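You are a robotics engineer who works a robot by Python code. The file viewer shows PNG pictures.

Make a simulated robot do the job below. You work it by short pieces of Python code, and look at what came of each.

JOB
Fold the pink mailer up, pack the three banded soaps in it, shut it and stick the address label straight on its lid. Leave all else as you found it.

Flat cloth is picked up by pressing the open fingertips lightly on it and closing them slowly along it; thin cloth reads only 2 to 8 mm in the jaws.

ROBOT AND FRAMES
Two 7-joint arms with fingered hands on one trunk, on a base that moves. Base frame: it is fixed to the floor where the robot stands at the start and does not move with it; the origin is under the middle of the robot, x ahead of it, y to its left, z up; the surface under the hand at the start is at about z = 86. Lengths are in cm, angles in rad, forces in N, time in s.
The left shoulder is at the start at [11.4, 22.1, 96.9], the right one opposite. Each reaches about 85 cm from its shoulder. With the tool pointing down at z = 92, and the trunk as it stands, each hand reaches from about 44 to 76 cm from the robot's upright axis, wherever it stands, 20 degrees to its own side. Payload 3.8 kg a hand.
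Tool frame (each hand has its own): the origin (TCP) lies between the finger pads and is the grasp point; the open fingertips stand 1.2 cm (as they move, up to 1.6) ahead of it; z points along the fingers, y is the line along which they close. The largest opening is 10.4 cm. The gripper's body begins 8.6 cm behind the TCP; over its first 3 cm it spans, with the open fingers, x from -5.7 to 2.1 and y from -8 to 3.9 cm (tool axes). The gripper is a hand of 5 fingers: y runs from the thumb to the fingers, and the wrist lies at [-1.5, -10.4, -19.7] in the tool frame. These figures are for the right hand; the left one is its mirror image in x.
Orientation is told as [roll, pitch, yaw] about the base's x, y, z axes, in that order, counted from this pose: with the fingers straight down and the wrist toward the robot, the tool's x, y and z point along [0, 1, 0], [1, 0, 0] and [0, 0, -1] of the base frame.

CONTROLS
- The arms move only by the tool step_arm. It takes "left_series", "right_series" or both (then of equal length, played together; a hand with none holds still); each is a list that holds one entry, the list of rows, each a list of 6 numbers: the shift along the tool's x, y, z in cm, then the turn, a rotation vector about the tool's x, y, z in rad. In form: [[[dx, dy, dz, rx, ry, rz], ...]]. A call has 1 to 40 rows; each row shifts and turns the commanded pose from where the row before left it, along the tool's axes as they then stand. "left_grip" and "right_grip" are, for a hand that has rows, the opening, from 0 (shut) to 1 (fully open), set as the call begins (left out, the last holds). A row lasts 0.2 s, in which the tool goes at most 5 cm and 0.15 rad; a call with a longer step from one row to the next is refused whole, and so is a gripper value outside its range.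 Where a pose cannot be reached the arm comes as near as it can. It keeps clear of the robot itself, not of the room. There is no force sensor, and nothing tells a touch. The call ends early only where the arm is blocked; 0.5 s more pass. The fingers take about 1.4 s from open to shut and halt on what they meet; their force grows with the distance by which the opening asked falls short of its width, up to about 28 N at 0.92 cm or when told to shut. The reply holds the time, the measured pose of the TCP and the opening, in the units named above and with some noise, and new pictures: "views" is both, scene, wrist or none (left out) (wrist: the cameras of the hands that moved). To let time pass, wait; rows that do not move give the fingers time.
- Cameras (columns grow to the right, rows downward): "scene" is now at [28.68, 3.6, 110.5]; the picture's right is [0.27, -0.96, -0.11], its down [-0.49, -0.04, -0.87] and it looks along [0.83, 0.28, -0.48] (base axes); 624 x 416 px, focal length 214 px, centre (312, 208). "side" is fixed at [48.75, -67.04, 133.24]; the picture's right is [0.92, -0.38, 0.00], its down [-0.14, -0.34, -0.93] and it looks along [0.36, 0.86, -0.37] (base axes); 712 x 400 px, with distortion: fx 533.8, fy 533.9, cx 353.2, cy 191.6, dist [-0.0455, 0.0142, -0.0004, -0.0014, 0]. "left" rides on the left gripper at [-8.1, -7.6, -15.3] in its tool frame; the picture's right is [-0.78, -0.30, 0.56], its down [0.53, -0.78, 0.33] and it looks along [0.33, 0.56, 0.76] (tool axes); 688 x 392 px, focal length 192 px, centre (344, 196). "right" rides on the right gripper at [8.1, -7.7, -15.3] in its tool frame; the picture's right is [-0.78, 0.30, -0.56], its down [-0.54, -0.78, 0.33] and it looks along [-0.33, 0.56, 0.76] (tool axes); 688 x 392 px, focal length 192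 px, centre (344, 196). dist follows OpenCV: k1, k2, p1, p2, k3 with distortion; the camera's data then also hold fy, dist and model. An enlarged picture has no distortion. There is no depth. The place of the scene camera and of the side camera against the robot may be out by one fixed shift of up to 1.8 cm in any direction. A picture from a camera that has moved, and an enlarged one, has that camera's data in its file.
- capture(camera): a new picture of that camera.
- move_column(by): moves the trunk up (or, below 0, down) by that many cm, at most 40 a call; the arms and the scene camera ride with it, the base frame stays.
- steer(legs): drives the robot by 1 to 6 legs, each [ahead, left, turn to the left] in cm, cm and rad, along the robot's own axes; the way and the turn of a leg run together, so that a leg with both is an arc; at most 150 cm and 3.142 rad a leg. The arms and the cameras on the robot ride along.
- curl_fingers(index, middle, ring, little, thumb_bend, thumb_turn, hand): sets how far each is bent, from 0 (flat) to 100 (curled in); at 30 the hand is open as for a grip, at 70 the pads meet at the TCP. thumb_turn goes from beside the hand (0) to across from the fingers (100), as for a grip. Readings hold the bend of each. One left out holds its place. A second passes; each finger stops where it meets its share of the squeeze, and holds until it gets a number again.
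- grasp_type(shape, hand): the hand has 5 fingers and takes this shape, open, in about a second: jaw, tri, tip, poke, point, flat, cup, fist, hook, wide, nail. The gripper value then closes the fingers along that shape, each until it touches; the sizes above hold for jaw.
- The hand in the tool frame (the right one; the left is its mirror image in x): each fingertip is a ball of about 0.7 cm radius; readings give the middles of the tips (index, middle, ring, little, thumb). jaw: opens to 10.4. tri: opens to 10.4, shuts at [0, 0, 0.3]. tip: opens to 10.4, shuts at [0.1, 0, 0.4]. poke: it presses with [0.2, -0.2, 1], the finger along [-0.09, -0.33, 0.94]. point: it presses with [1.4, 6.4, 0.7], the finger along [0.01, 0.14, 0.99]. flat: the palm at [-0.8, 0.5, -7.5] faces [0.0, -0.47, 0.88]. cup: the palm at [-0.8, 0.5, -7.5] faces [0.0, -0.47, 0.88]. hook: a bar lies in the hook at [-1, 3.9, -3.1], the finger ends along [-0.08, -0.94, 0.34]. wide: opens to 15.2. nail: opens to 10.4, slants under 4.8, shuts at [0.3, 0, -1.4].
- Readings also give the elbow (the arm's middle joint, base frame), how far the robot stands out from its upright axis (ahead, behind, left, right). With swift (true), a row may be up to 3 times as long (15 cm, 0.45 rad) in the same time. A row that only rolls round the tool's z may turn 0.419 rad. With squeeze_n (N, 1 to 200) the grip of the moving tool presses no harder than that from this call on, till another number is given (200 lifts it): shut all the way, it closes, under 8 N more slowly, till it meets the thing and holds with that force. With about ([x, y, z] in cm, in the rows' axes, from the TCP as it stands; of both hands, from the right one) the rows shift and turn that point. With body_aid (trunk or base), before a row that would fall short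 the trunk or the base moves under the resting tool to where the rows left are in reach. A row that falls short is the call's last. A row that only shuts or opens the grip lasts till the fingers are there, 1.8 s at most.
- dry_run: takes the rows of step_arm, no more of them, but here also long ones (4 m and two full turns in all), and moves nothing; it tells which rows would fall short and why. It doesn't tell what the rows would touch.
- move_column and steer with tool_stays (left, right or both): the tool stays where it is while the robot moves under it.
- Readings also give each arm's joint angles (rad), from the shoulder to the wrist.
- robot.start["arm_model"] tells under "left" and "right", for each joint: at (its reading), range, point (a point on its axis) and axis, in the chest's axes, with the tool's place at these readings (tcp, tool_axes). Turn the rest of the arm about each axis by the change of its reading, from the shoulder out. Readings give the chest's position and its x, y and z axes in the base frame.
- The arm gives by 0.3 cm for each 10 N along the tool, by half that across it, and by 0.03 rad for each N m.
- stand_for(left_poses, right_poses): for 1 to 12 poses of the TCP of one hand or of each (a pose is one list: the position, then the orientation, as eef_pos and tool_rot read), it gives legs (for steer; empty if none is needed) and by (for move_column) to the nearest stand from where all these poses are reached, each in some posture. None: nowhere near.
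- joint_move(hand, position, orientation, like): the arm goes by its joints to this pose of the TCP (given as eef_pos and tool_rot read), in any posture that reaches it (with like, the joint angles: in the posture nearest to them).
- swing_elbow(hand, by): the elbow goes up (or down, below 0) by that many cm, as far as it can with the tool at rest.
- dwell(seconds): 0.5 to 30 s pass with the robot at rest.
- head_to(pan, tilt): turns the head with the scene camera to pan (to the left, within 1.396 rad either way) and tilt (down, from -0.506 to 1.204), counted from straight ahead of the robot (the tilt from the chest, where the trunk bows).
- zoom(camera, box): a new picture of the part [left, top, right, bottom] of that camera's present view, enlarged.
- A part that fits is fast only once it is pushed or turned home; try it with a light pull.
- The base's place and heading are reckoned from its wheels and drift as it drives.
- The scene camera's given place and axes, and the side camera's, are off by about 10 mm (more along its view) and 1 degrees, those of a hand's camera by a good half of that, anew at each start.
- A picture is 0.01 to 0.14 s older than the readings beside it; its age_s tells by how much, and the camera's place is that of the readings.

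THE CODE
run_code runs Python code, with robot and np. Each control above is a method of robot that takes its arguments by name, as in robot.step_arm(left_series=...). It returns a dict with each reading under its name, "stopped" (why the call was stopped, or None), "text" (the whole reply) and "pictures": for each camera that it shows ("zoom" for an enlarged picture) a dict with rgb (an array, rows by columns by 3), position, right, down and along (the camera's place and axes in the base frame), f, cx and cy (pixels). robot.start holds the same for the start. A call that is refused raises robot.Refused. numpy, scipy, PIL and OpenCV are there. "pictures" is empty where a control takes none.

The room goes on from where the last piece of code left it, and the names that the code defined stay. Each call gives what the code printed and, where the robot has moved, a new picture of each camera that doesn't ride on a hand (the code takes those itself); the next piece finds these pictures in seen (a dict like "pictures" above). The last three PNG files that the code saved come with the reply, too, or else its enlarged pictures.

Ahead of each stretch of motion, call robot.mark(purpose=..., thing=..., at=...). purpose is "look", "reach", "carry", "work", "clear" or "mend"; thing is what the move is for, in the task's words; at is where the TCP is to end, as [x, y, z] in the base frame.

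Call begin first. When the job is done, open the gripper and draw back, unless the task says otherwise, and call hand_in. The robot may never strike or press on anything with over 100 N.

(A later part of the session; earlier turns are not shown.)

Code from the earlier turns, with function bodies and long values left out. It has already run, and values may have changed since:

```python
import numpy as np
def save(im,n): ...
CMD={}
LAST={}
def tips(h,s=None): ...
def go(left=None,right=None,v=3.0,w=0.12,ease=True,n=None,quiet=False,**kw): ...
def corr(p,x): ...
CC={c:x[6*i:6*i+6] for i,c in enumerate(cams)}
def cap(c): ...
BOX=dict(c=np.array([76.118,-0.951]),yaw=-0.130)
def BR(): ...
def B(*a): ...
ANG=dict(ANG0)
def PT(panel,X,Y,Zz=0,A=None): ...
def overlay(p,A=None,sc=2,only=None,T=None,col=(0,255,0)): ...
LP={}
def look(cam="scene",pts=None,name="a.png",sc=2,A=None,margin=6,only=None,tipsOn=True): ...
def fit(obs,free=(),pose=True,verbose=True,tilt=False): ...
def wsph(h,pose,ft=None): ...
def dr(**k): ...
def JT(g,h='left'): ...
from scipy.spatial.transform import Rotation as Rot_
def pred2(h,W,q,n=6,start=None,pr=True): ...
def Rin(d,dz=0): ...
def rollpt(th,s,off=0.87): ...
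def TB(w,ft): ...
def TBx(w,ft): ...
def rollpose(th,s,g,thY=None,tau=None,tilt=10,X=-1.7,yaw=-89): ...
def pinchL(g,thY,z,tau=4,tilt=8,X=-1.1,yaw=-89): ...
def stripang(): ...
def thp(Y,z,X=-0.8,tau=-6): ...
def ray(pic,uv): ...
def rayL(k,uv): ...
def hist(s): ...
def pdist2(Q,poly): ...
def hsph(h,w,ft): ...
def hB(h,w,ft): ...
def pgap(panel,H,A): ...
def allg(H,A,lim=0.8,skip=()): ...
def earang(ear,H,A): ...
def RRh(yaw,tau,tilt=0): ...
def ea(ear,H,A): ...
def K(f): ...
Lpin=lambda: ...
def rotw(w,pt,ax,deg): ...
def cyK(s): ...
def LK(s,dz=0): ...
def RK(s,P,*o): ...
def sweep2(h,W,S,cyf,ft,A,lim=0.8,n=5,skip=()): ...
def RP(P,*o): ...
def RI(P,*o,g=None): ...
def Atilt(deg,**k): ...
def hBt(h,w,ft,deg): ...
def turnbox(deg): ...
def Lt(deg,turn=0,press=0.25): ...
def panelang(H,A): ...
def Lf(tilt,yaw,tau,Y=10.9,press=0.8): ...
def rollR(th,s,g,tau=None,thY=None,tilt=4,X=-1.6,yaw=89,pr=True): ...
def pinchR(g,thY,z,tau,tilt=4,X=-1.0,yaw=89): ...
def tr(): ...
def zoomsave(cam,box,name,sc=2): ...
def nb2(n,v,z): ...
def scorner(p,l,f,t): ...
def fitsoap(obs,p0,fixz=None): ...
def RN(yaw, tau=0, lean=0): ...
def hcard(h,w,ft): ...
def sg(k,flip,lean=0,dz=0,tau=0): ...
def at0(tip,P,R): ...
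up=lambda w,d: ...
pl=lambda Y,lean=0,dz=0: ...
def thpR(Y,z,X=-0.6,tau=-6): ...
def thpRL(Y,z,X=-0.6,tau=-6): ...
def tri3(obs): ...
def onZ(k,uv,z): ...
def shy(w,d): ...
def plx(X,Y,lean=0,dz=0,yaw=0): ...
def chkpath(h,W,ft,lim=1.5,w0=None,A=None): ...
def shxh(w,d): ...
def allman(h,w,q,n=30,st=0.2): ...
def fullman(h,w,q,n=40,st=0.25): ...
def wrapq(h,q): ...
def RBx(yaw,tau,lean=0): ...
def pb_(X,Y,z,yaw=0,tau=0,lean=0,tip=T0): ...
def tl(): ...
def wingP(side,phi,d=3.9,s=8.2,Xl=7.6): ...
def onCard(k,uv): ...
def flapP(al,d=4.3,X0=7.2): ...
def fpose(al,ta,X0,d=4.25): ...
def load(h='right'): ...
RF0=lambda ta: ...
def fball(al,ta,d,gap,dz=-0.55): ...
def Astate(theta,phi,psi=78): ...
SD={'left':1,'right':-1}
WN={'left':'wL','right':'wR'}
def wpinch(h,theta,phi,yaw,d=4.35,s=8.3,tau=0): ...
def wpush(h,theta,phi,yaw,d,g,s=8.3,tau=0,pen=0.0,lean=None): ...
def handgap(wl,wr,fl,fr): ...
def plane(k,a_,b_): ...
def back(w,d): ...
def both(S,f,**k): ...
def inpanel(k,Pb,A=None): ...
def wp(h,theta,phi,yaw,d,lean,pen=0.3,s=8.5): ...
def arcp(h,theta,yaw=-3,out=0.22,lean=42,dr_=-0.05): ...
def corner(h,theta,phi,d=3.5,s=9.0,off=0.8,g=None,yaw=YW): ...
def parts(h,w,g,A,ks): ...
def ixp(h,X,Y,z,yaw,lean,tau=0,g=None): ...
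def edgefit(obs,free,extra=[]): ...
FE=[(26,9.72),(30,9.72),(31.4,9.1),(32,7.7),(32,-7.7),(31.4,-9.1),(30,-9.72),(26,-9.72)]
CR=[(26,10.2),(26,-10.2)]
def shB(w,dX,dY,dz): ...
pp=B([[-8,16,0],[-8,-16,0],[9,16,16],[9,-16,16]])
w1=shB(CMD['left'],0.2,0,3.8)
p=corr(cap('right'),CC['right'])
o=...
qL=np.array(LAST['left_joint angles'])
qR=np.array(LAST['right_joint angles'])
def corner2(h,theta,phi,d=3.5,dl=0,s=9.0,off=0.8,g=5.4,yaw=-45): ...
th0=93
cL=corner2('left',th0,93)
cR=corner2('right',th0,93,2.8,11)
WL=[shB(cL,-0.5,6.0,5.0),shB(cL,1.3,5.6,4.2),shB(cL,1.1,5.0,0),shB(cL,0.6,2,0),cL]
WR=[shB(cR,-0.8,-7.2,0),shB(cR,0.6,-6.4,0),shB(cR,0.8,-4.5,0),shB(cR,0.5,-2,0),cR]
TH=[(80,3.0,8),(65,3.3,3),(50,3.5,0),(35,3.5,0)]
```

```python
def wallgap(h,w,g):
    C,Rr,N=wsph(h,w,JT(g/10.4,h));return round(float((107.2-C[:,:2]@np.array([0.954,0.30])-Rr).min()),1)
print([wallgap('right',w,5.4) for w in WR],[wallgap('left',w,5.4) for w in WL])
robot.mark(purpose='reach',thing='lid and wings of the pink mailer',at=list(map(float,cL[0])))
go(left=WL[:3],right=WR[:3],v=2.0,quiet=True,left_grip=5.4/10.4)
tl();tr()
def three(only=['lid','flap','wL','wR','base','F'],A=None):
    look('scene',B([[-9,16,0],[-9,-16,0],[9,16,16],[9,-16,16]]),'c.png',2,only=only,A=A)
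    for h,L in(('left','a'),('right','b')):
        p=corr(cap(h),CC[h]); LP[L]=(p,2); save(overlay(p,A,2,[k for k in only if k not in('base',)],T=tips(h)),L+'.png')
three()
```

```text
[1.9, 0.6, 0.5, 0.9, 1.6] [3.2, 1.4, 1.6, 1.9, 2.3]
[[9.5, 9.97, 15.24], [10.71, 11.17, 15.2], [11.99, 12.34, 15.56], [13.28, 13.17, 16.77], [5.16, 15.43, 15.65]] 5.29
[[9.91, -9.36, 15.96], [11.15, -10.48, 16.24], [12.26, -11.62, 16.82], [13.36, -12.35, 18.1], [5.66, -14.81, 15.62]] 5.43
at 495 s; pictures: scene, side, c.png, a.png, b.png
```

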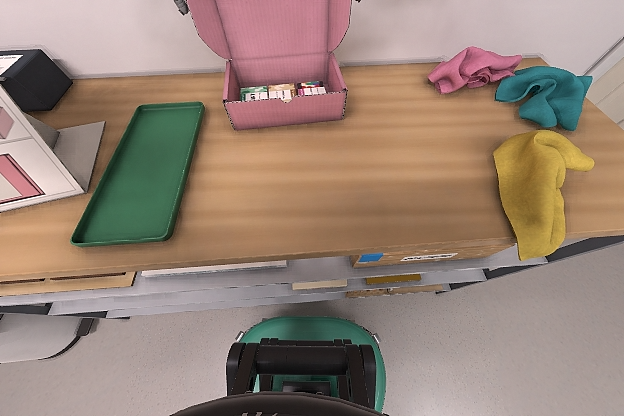

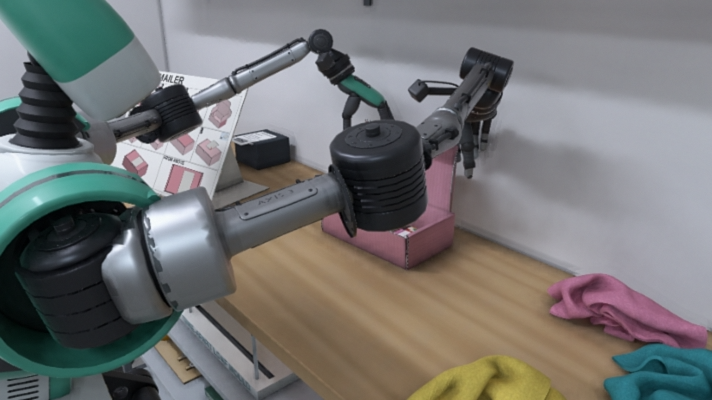

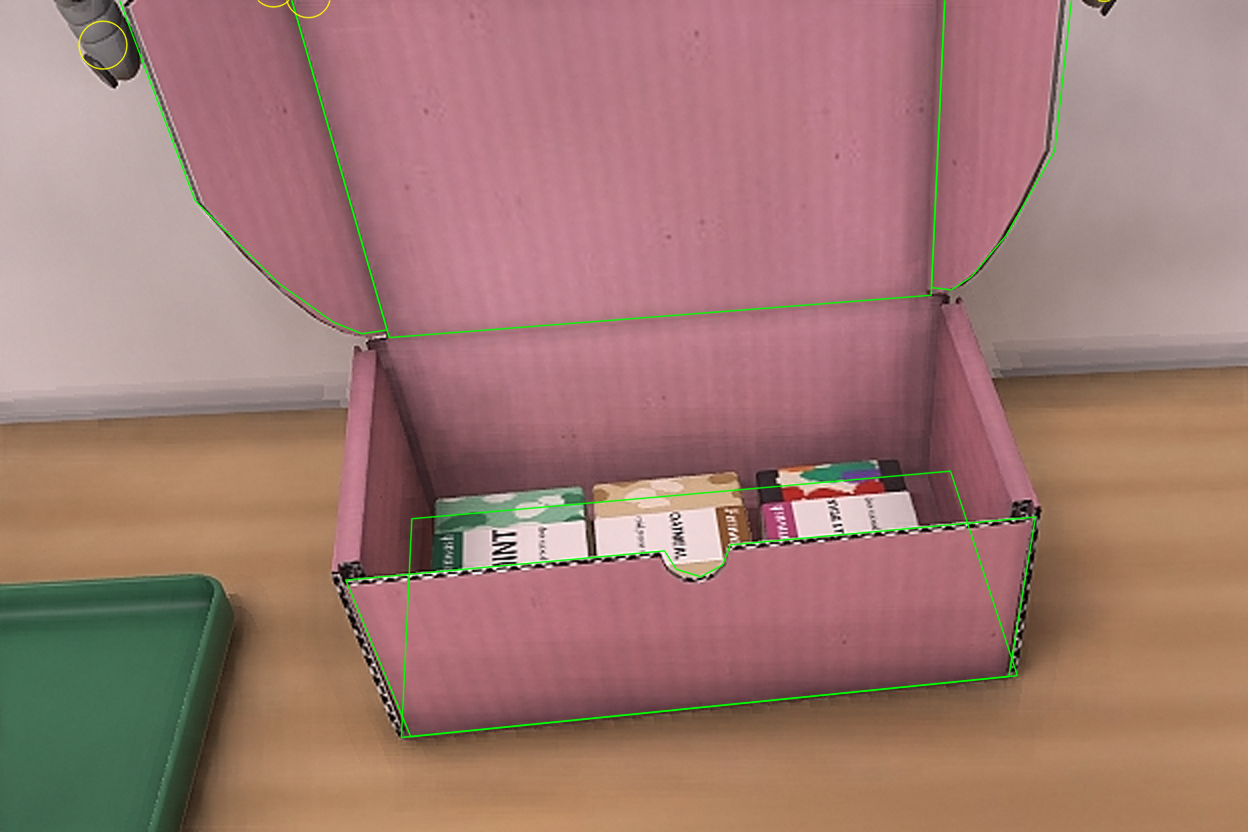

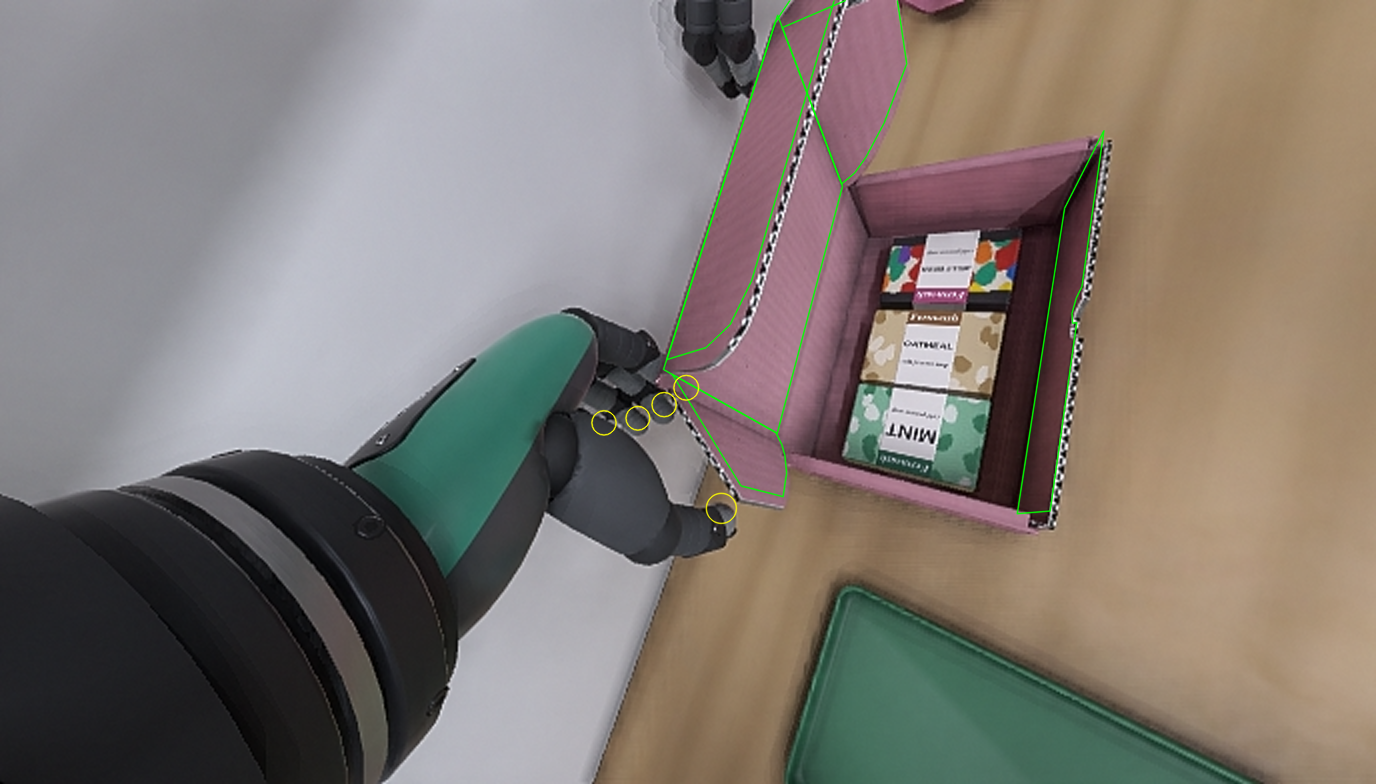

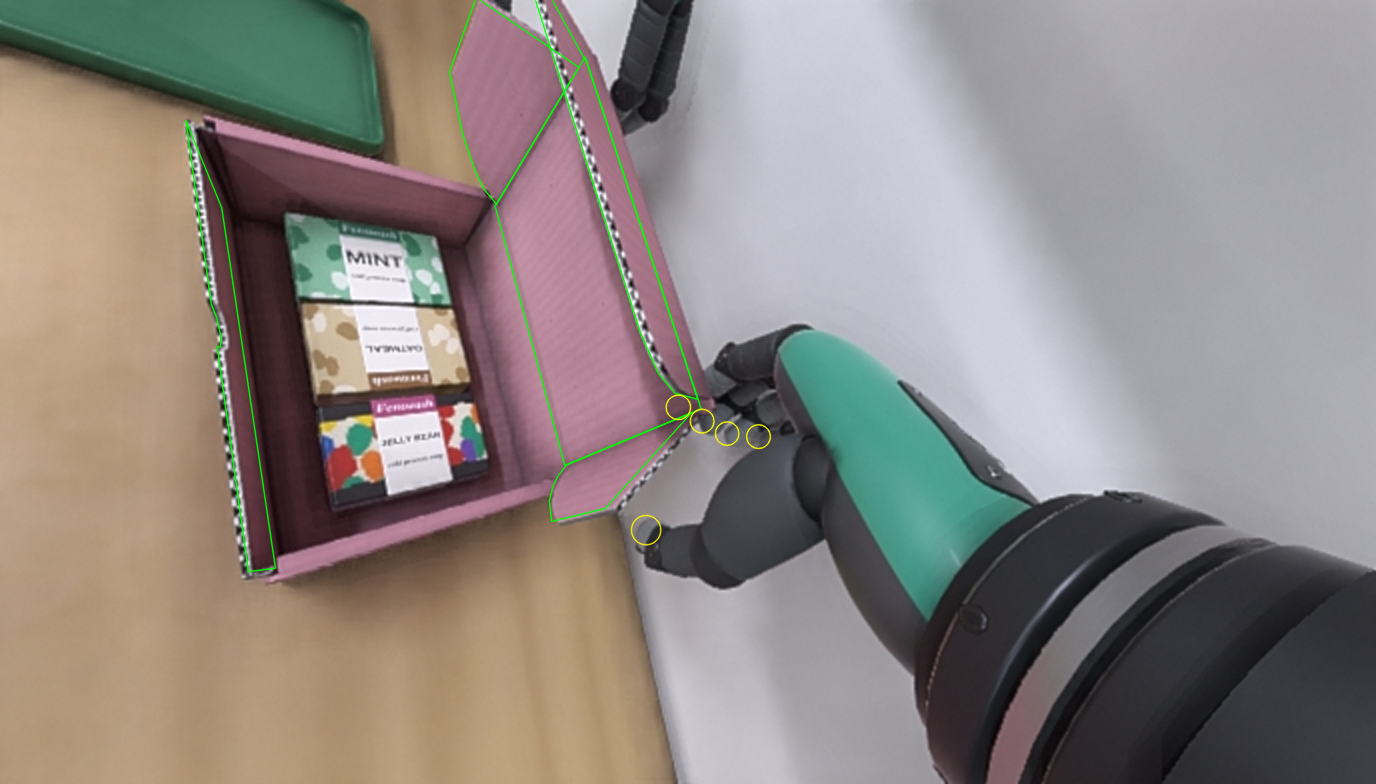

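```python
def cc(t,phi=93):
    k=np.clip((93-t)/43,0,1)
    return shB(corner2('left',t,phi),0,0.15,0),corner2('right',t,phi,2.8+0.7*k,11*(1-k))
S=[cc(t) for t in (91,86,80,74)]
robot.mark(purpose='work',thing='fold the wings in and lower the lid of the pink mailer',at=list(map(float,S[-1][0][0])))
go(left=[WL[3]]+[s[0] for s in S],right=[WR[3]]+[s[1] for s in S],v=1.2,w=0.06,quiet=True)
tl();tr()
three(A=Astate(74,93,62))
```

```text
[[5.11, 5.35, 15.12], [6.34, 6.5, 15.37], [7.44, 7.66, 16.12], [8.28, 8.51, 17.67], [1.05, 10.72, 13.94]] 5.28
[[5.48, -4.75, 15.7], [6.62, -5.86, 16.27], [7.57, -7.0, 17.09], [8.33, -7.74, 18.59], [1.55, -10.07, 14.38]] 5.34
at 497 s; pictures: scene, side, c.png, a.png, b.png
```

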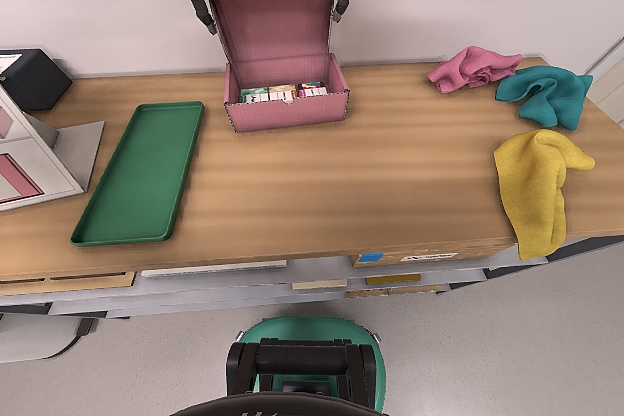

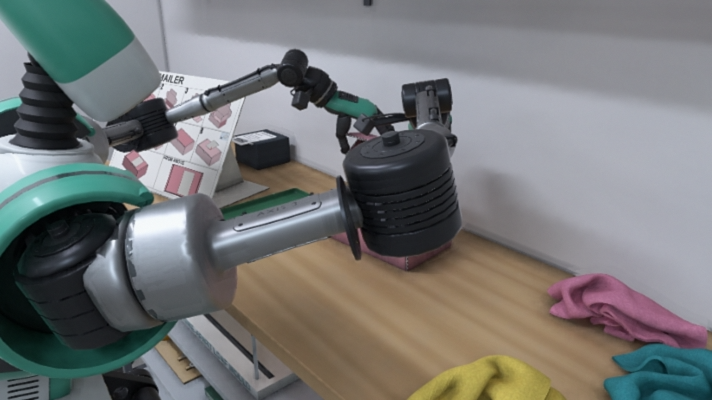

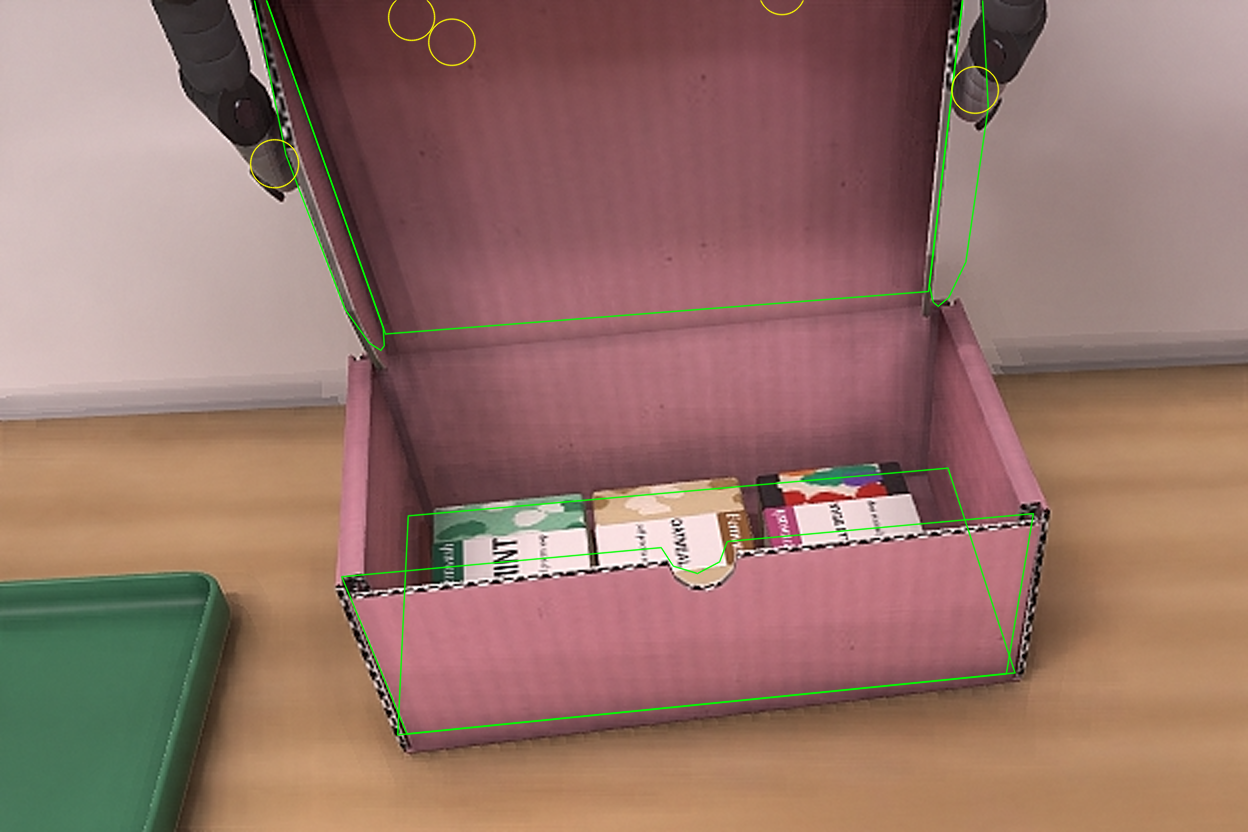

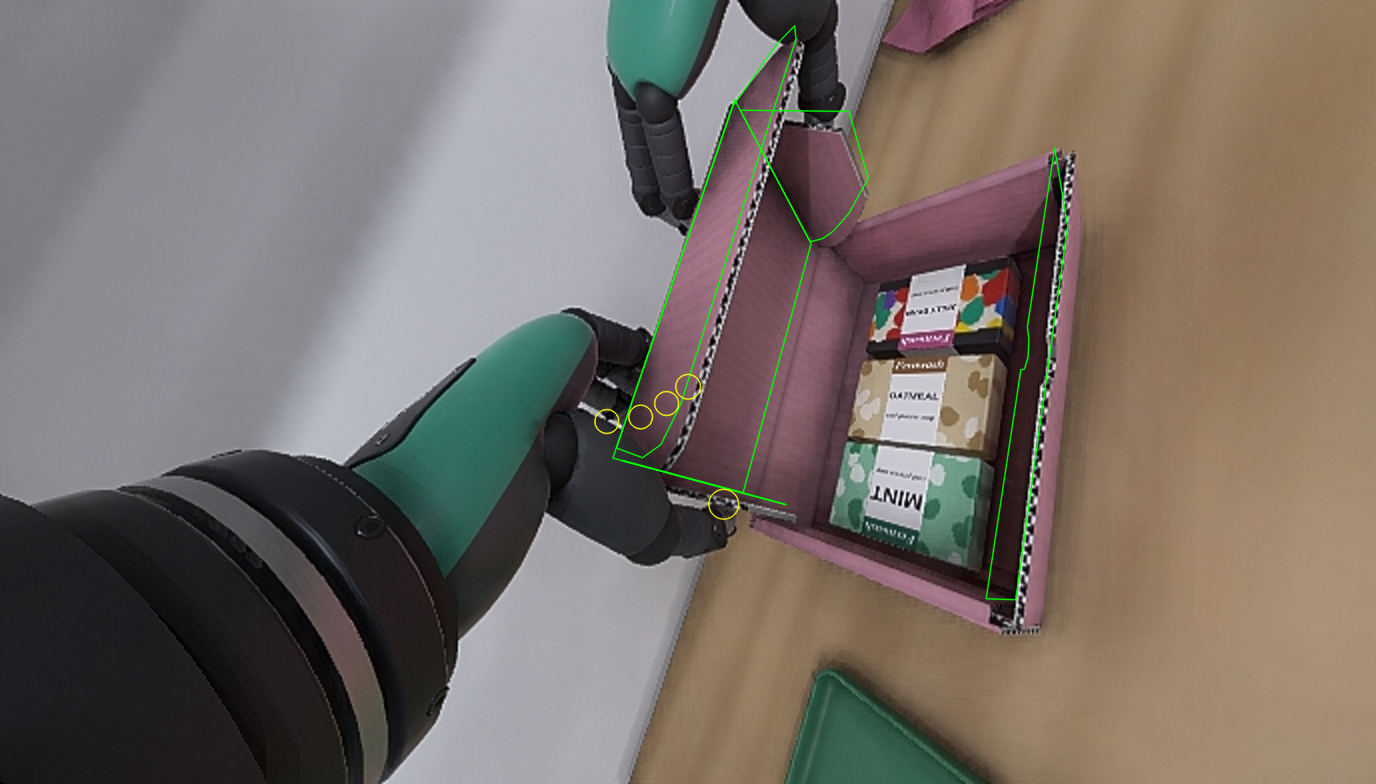

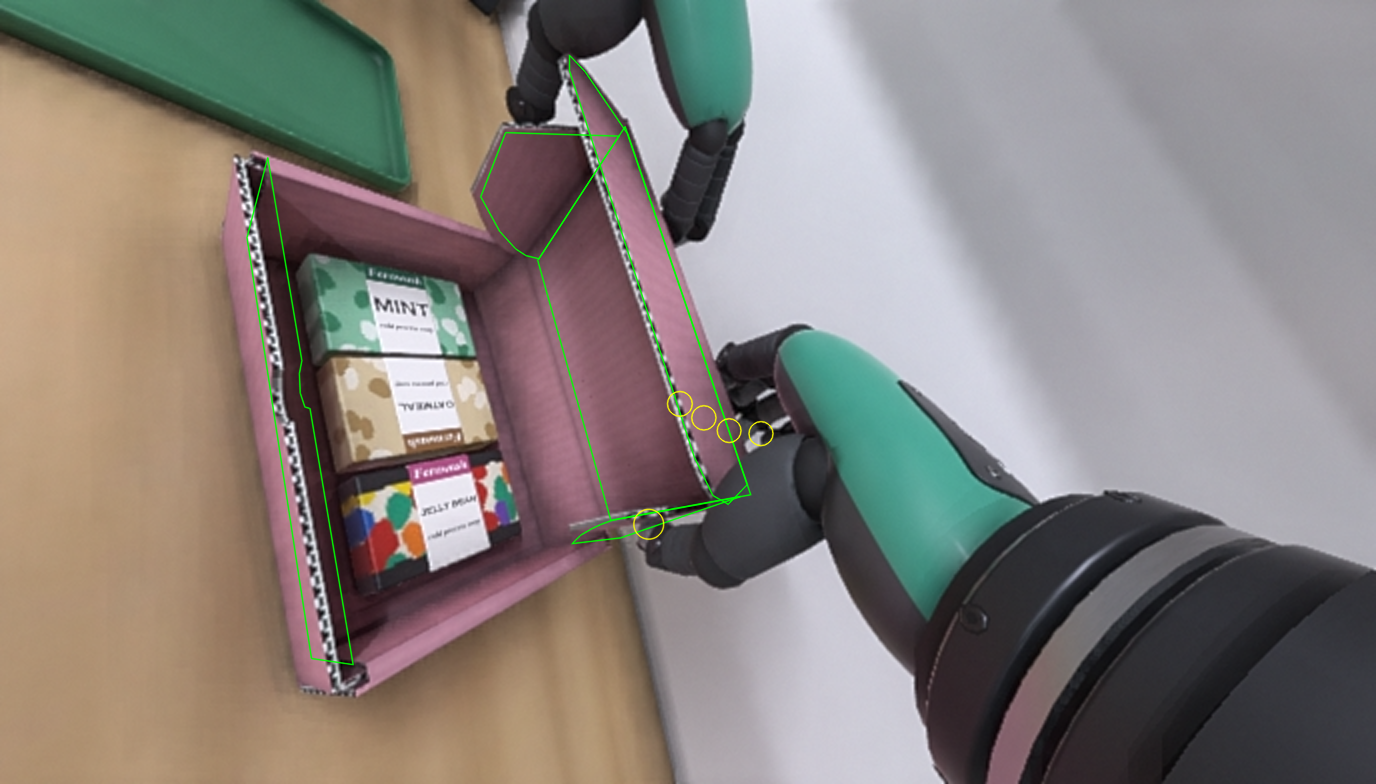

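```python
ANG.update(Astate(76,97,62))
fit([('c',(408,752),'base',-6.62,11.33),('c',(1021,678),'base',-6.62,-11.33),('c',(350,594),'F',-13.1,11),('c',(1034,520),'F',-13.1,-11),('c',(386,351),'lid',13.1,10.2),('c',(928,303),'lid',13.1,-10.2),('b',(626,121),'lid',26,10.2),('a',(732,103),'lid',26,-10.2),('a',(840,131),'wR',23.4,-15.75),('a',(868,192),'wR',18.8,-15.75),('b',(501,126),'wL',23.4,15.75),('b',(472,190),'wL',18.8,15.75),('b',(570,526),'wR',18.8,-15.75),('a',(797,517),'wL',18.8,15.75)],free=('wL','wR','F','Bk','lid'))
print('theta',180-ANG['Bk']-ANG['lid']);tl();tr()
def cc(t,pl=94,pr=93):
    k=np.clip((93-t)/43,0,1)
    return corner2('left',t,pl),corner2('right',t,pr,2.8+0.7*k,11*(1-k))
for h,w in zip(('left','right'),cc(75)): print(h,((w[0]-CMD[h][0])@BR()).round(2))
```

```text
BOX [90.32 16.22] 0.3901 {'wL': 90.4, 'wR': 103.7, 'F': 87.6, 'Bk': 80.2, 'lid': 24.6} res [0.23 0.19 0.13 0.25 0.29 0.3  0.28 0.14 0.28 0.33 0.22 0.09 0.18 0.42]
theta 75.22951640693822
[[6.06, 5.29, 15.12], [7.31, 6.42, 15.37], [8.43, 7.56, 16.12], [9.29, 8.39, 17.67], [2.1, 10.75, 13.94]] 5.28
[[6.22, -4.81, 15.7], [7.34, -5.94, 16.27], [8.26, -7.1, 17.09], [9.01, -7.85, 18.59], [2.18, -10.04, 14.38]] 5.34
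left [-0.4  -0.19 -0.  ]
right [-0.04  0.03  0.01]
at 497 s; pictures: none, as the robot has not moved
```

```python
S=[cc(t,96.5,93) for t in (71,66,61,55)]
robot.mark(purpose='work',thing='lower the lid of the pink mailer with the wings inside',at=list(map(float,S[-1][0][0])))
go(left=[s[0] for s in S],right=[s[1] for s in S],v=1.2,w=0.06,quiet=True)
tl();tr()
three(A=Astate(55,95,62))
```

```text
[[2.84, 5.04, 14.2], [3.87, 6.22, 14.88], [4.68, 7.39, 15.93], [4.98, 8.25, 17.66], [-0.74, 10.52, 11.78]] 5.31
[[2.99, -4.95, 14.23], [3.96, -6.07, 15.05], [4.68, -7.21, 16.08], [5.06, -7.95, 17.72], [-0.43, -10.3, 11.85]] 5.35
at 499 s; pictures: scene, side, c.png, a.png, b.png
```

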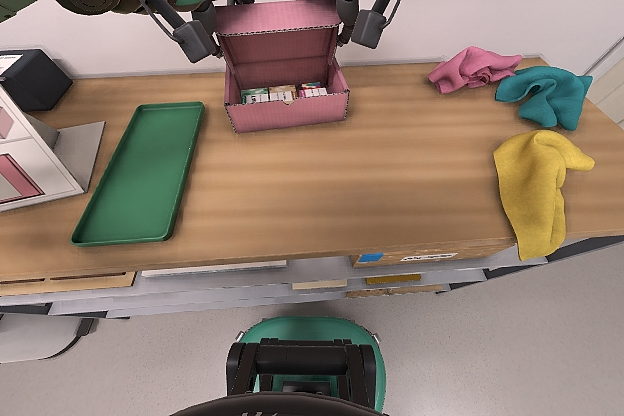

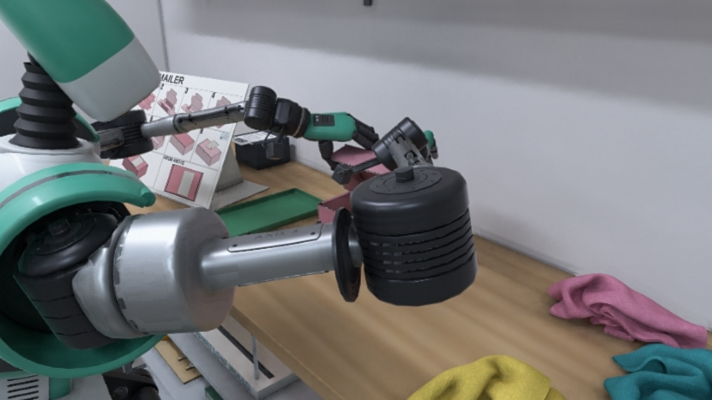

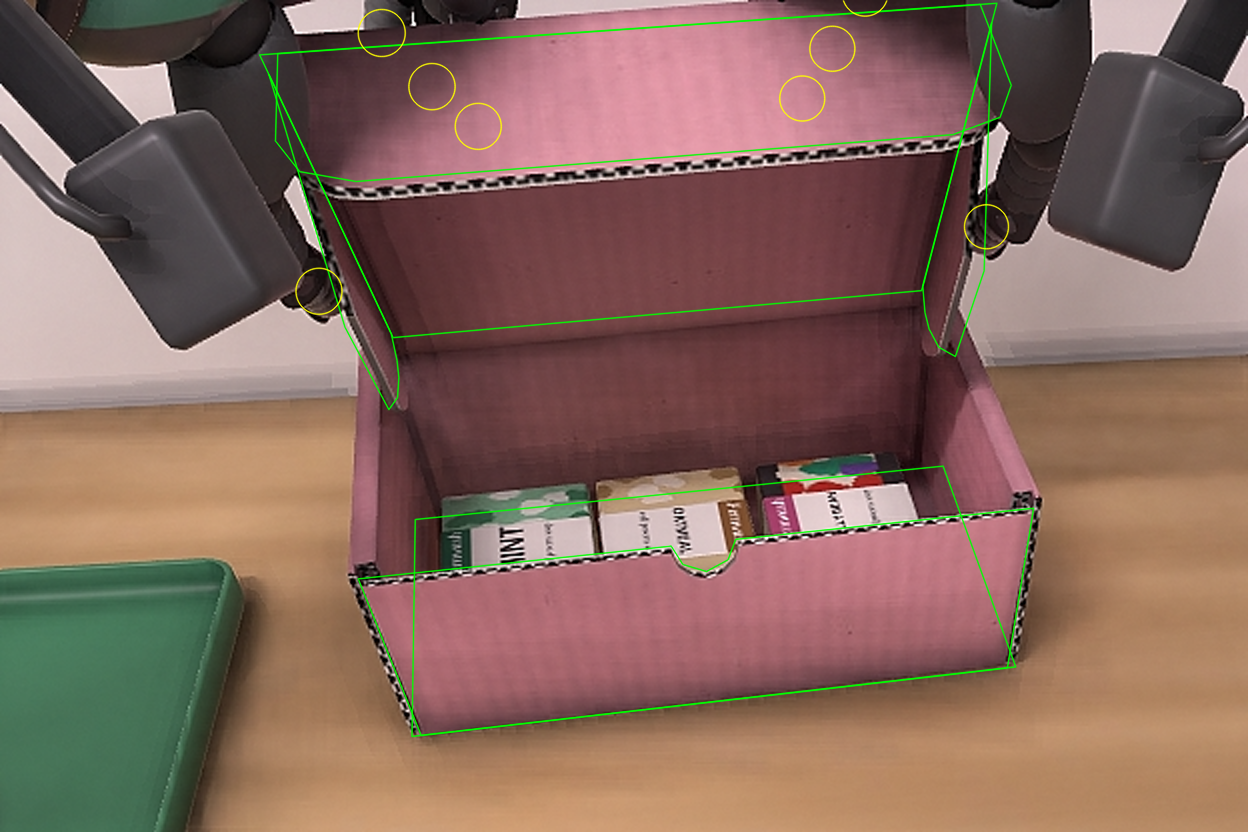

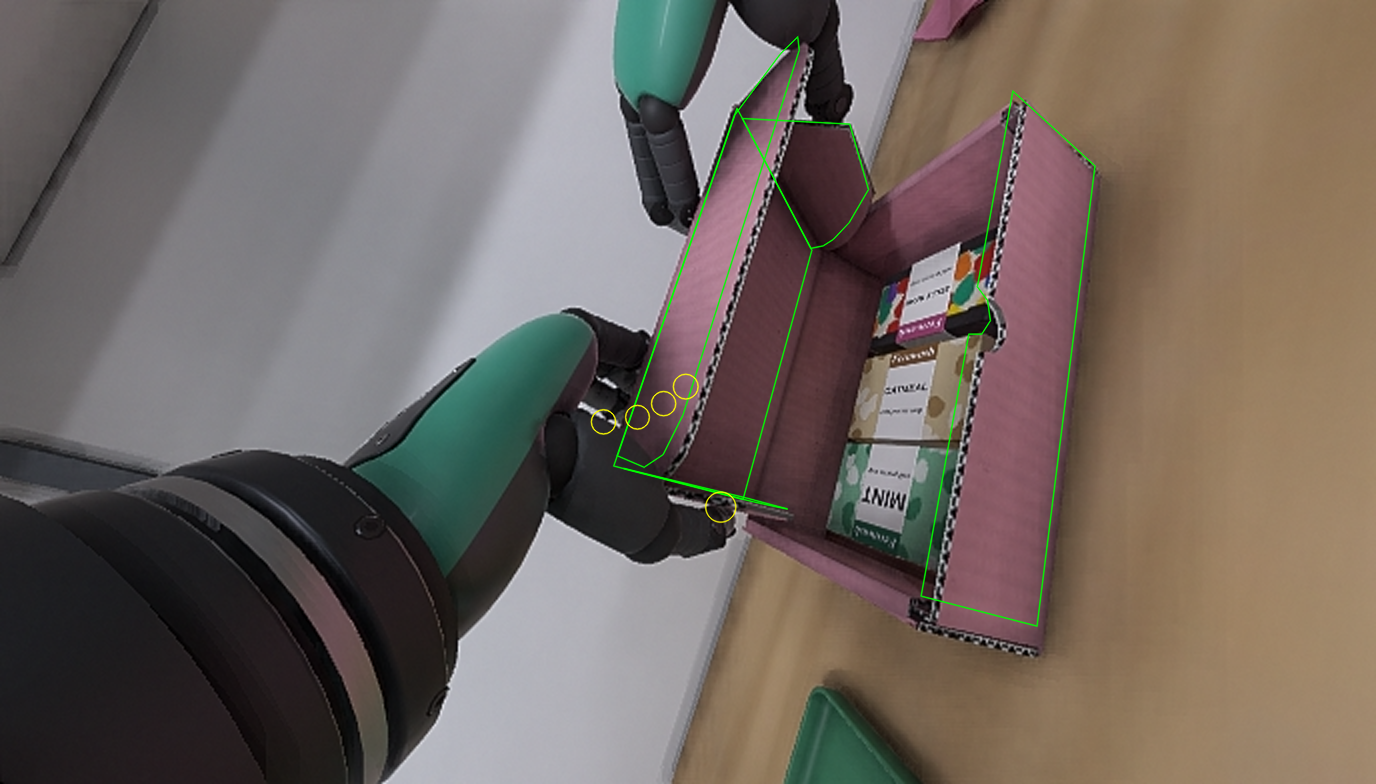

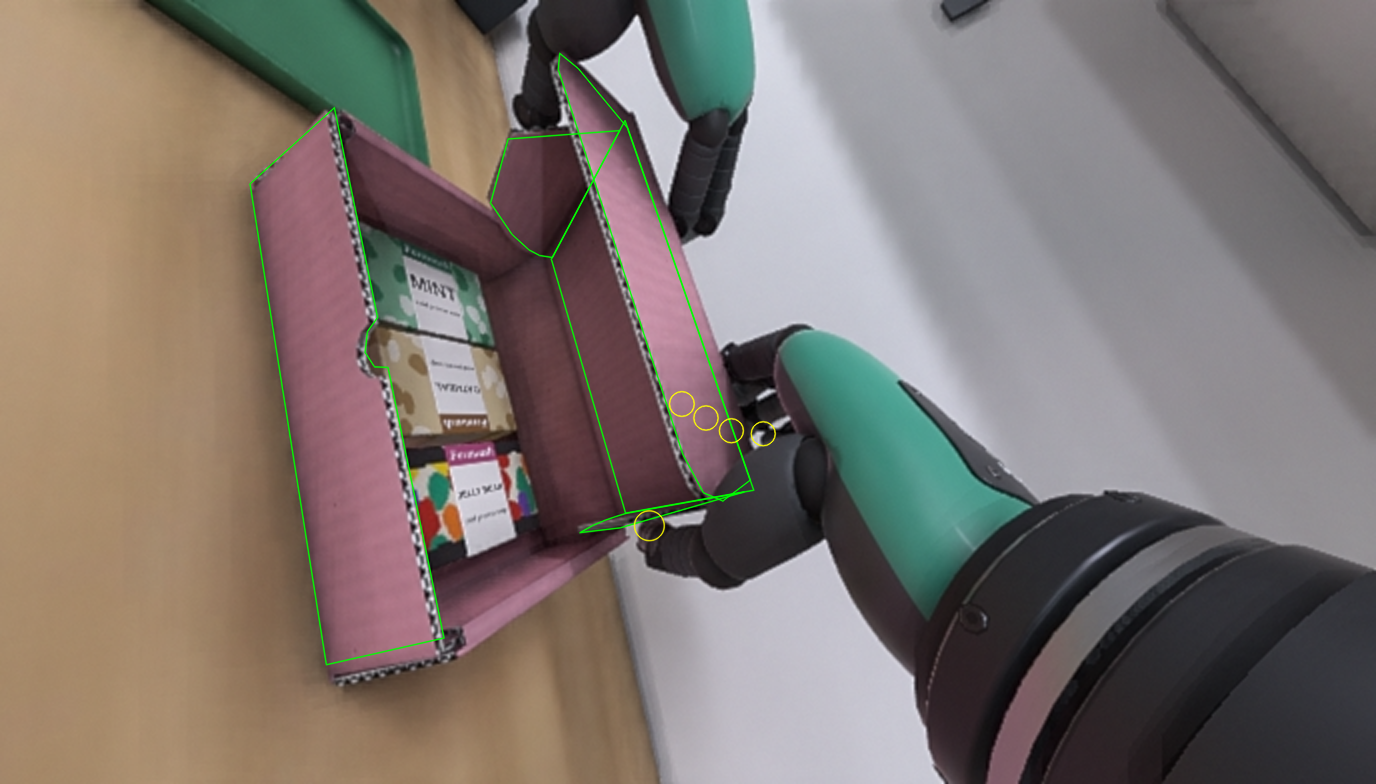

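```python
S=[cc(t,96,93) for t in (50,45,40,35)]
qL=np.array(LAST['left_joint angles']);qR=np.array(LAST['right_joint angles'])
pred2('left',[S[-1][0]],qL);pred2('right',[S[-1][1]],qR)
for h,w in zip(('left','right'),S[-1]):
    H_=hB(h,w,JT(.52,h));print(allg(H_,Astate(35,93,62),3),(H_[0][:,2]-H_[1]).min().round(1))
robot.mark(purpose='work',thing='lower the lid of the pink mailer with the wings inside',at=list(map(float,S[-1][0][0])))
go(left=[s[0] for s in S],right=[s[1] for s in S],v=1.3,w=0.07,quiet=True)
tl();tr()
three(A=Astate(35,95,62))
```

```text
0 el [ 55.6  33.  100.8] wr [ 69.4   3.2 103.4] [ 1.23  1.01 -1.18  2.22 -0.05 -0.89  0.72] clr [8.1 8.7 9.  9. ] 
0 el [ 51.9 -55.9 104.7] wr [ 72.3 -30.1 103.4] [ 1.55  0.92 -1.48  2.    0.03 -0.47  0.79] clr [9. 9. 9. 9.] 
{'F': (2.3, 'thumb'), 'lid': (0.1, 'index'), 'flap': (0.3, 'index'), 'eFL': (1.7, 'thumb'), 'oL': (1.4, 'thumb'), 'sL': (1.4, 'thumb'), 'iL': (1.4, 'thumb'), 'wL': (-0.2, 'thumb')} 7.9
{'F': (2.4, 'thumb'), 'lid': (0.2, 'index'), 'flap': (0.3, 'index'), 'eFR': (1.7, 'thumb'), 'oR': (1.4, 'thumb'), 'sR': (1.4, 'thumb'), 'iR': (1.4, 'thumb'), 'wR': (0.0, 'thumb')} 7.9
[[0.5, 5.13, 12.13], [1.24, 6.32, 13.1], [1.59, 7.39, 14.24], [1.33, 8.38, 16.07], [-2.05, 10.57, 8.57]] 5.41
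[[0.69, -5.13, 12.15], [1.35, -6.25, 13.24], [1.71, -7.39, 14.43], [1.54, -8.14, 16.1], [-1.74, -10.47, 8.76]] 5.44
at 501 s; pictures: scene, side, c.png, a.png, b.png
```

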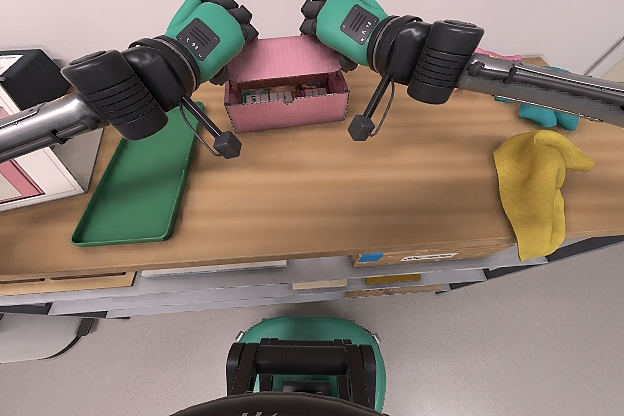

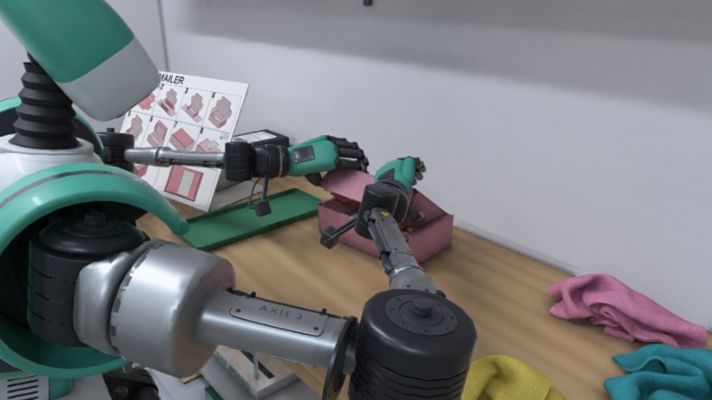

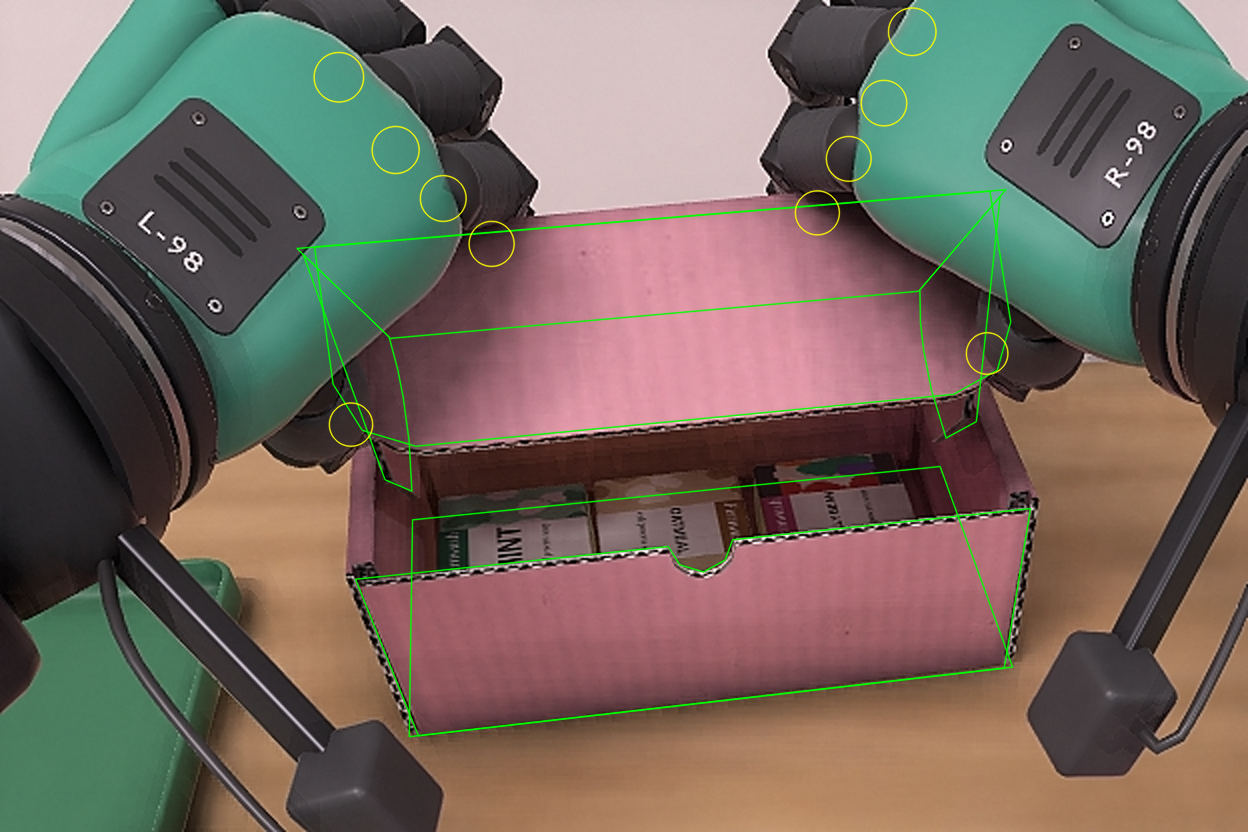

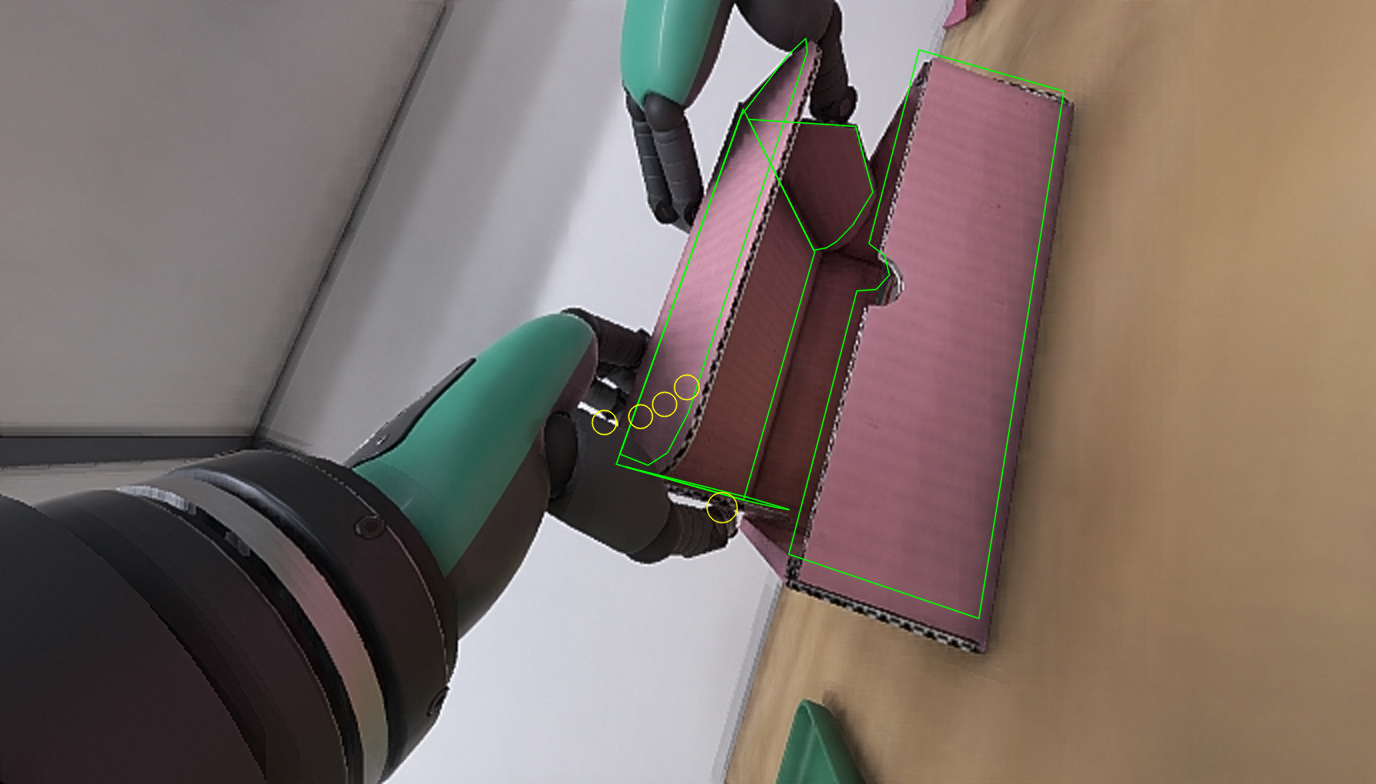

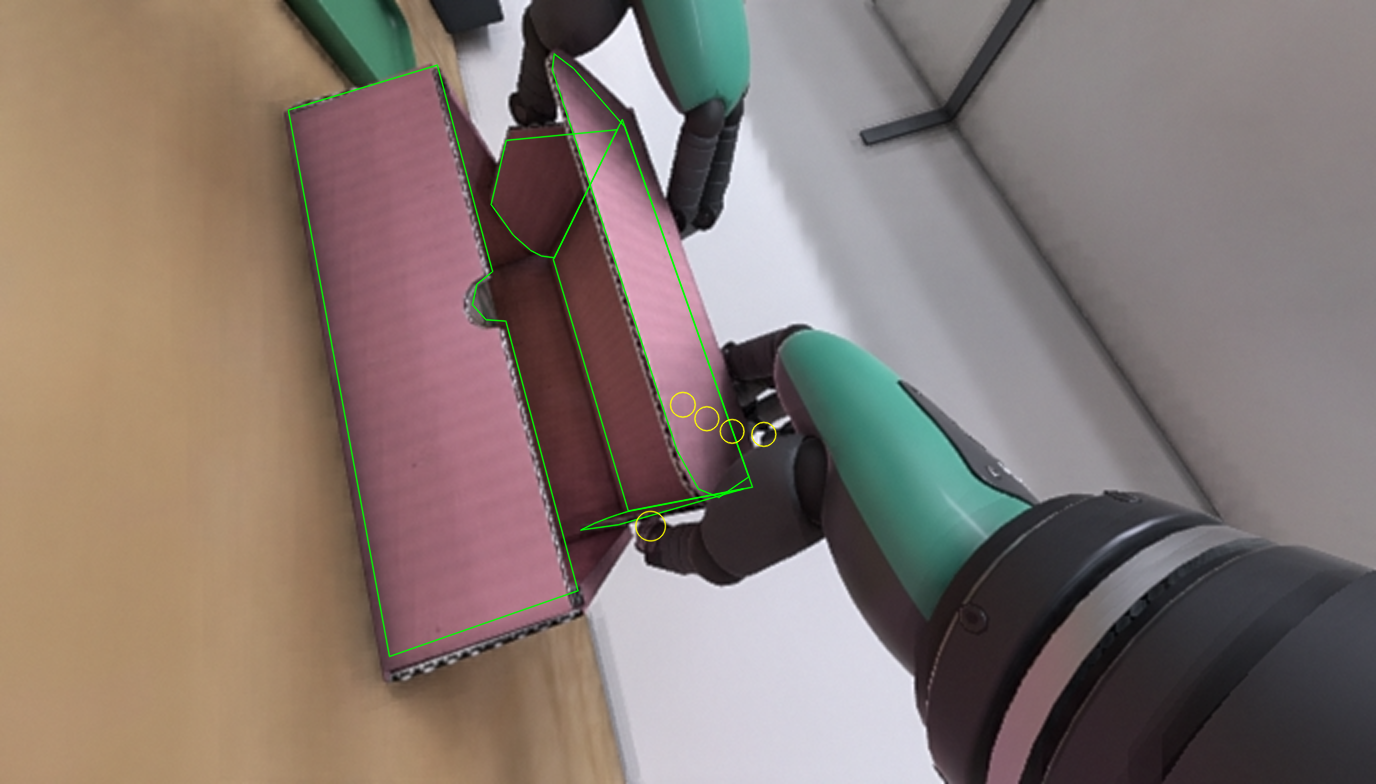

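```python
ANG.update(Astate(36,95,62))
fit([('c',(413,735),'base',-6.62,11.33),('c',(1013,660),'base',-6.62,-11.33),('c',(359,582),'F',-13.1,11),('c',(1026,511),'F',-13.1,-11),('b',(289,110),'base',-6.62,11.33),('b',(388,681),'base',-6.62,-11.33),('b',(437,67),'F',-13.1,11),('b',(575,604),'F',-13.1,-11)],free=('F',))
HL=[(13.1,10.2),(13.1,-10.2)]
o=edgefit([('c',(540,217),'lid',CR),('c',(760,199),'lid',CR),('c',(440,450),'flap',FE),('c',(700,425),'flap',FE),('c',(920,402),'flap',FE),('b',(648,160),'lid',CR),('b',(698,300),'lid',CR),('b',(600,225),'flap',FE),('b',(650,380),'flap',FE),('b',(570,335),'lid',HL),('b',(600,435),'lid',HL)],('Bk','lid','flap'))
ANG.update(o);print('theta',180-ANG['Bk']-ANG['lid'],'hinge',PT('lid',13.1,0).round(2),'crease',PT('lid',26,0).round(2),'tip',PT('flap',32,0).round(2),'Ftop',PT('F',-13.1,3).round(2))
tl();tr()
three()
```

```text
BOX [90.43 16.03] 0.3834 {'F': 86.1} res [0.05 0.31 0.08 0.35 0.06 0.28 0.04 0.21]
{'Bk': np.float64(88.9), 'lid': np.float64(53.8), 'flap': np.float64(70.7)} [0.02 0.   0.01 0.04 0.11 0.04 0.07 0.05 0.06 0.33 0.29]
theta 37.356805837760774 hinge [6.75 0.   6.48] crease [-3.51  0.   14.31] tip [-8.52  0.   11.01] Ftop [-7.07  3.    6.46]
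[[0.44, 5.34, 12.13], [1.17, 6.55, 13.1], [1.51, 7.62, 14.24], [1.25, 8.61, 16.07], [-2.14, 10.77, 8.57]] 5.41
[[0.7, -4.91, 12.15], [1.37, -6.02, 13.24], [1.73, -7.16, 14.43], [1.57, -7.92, 16.1], [-1.7, -10.27, 8.76]] 5.44
at 501 s; pictures: c.png, a.png, b.png
```

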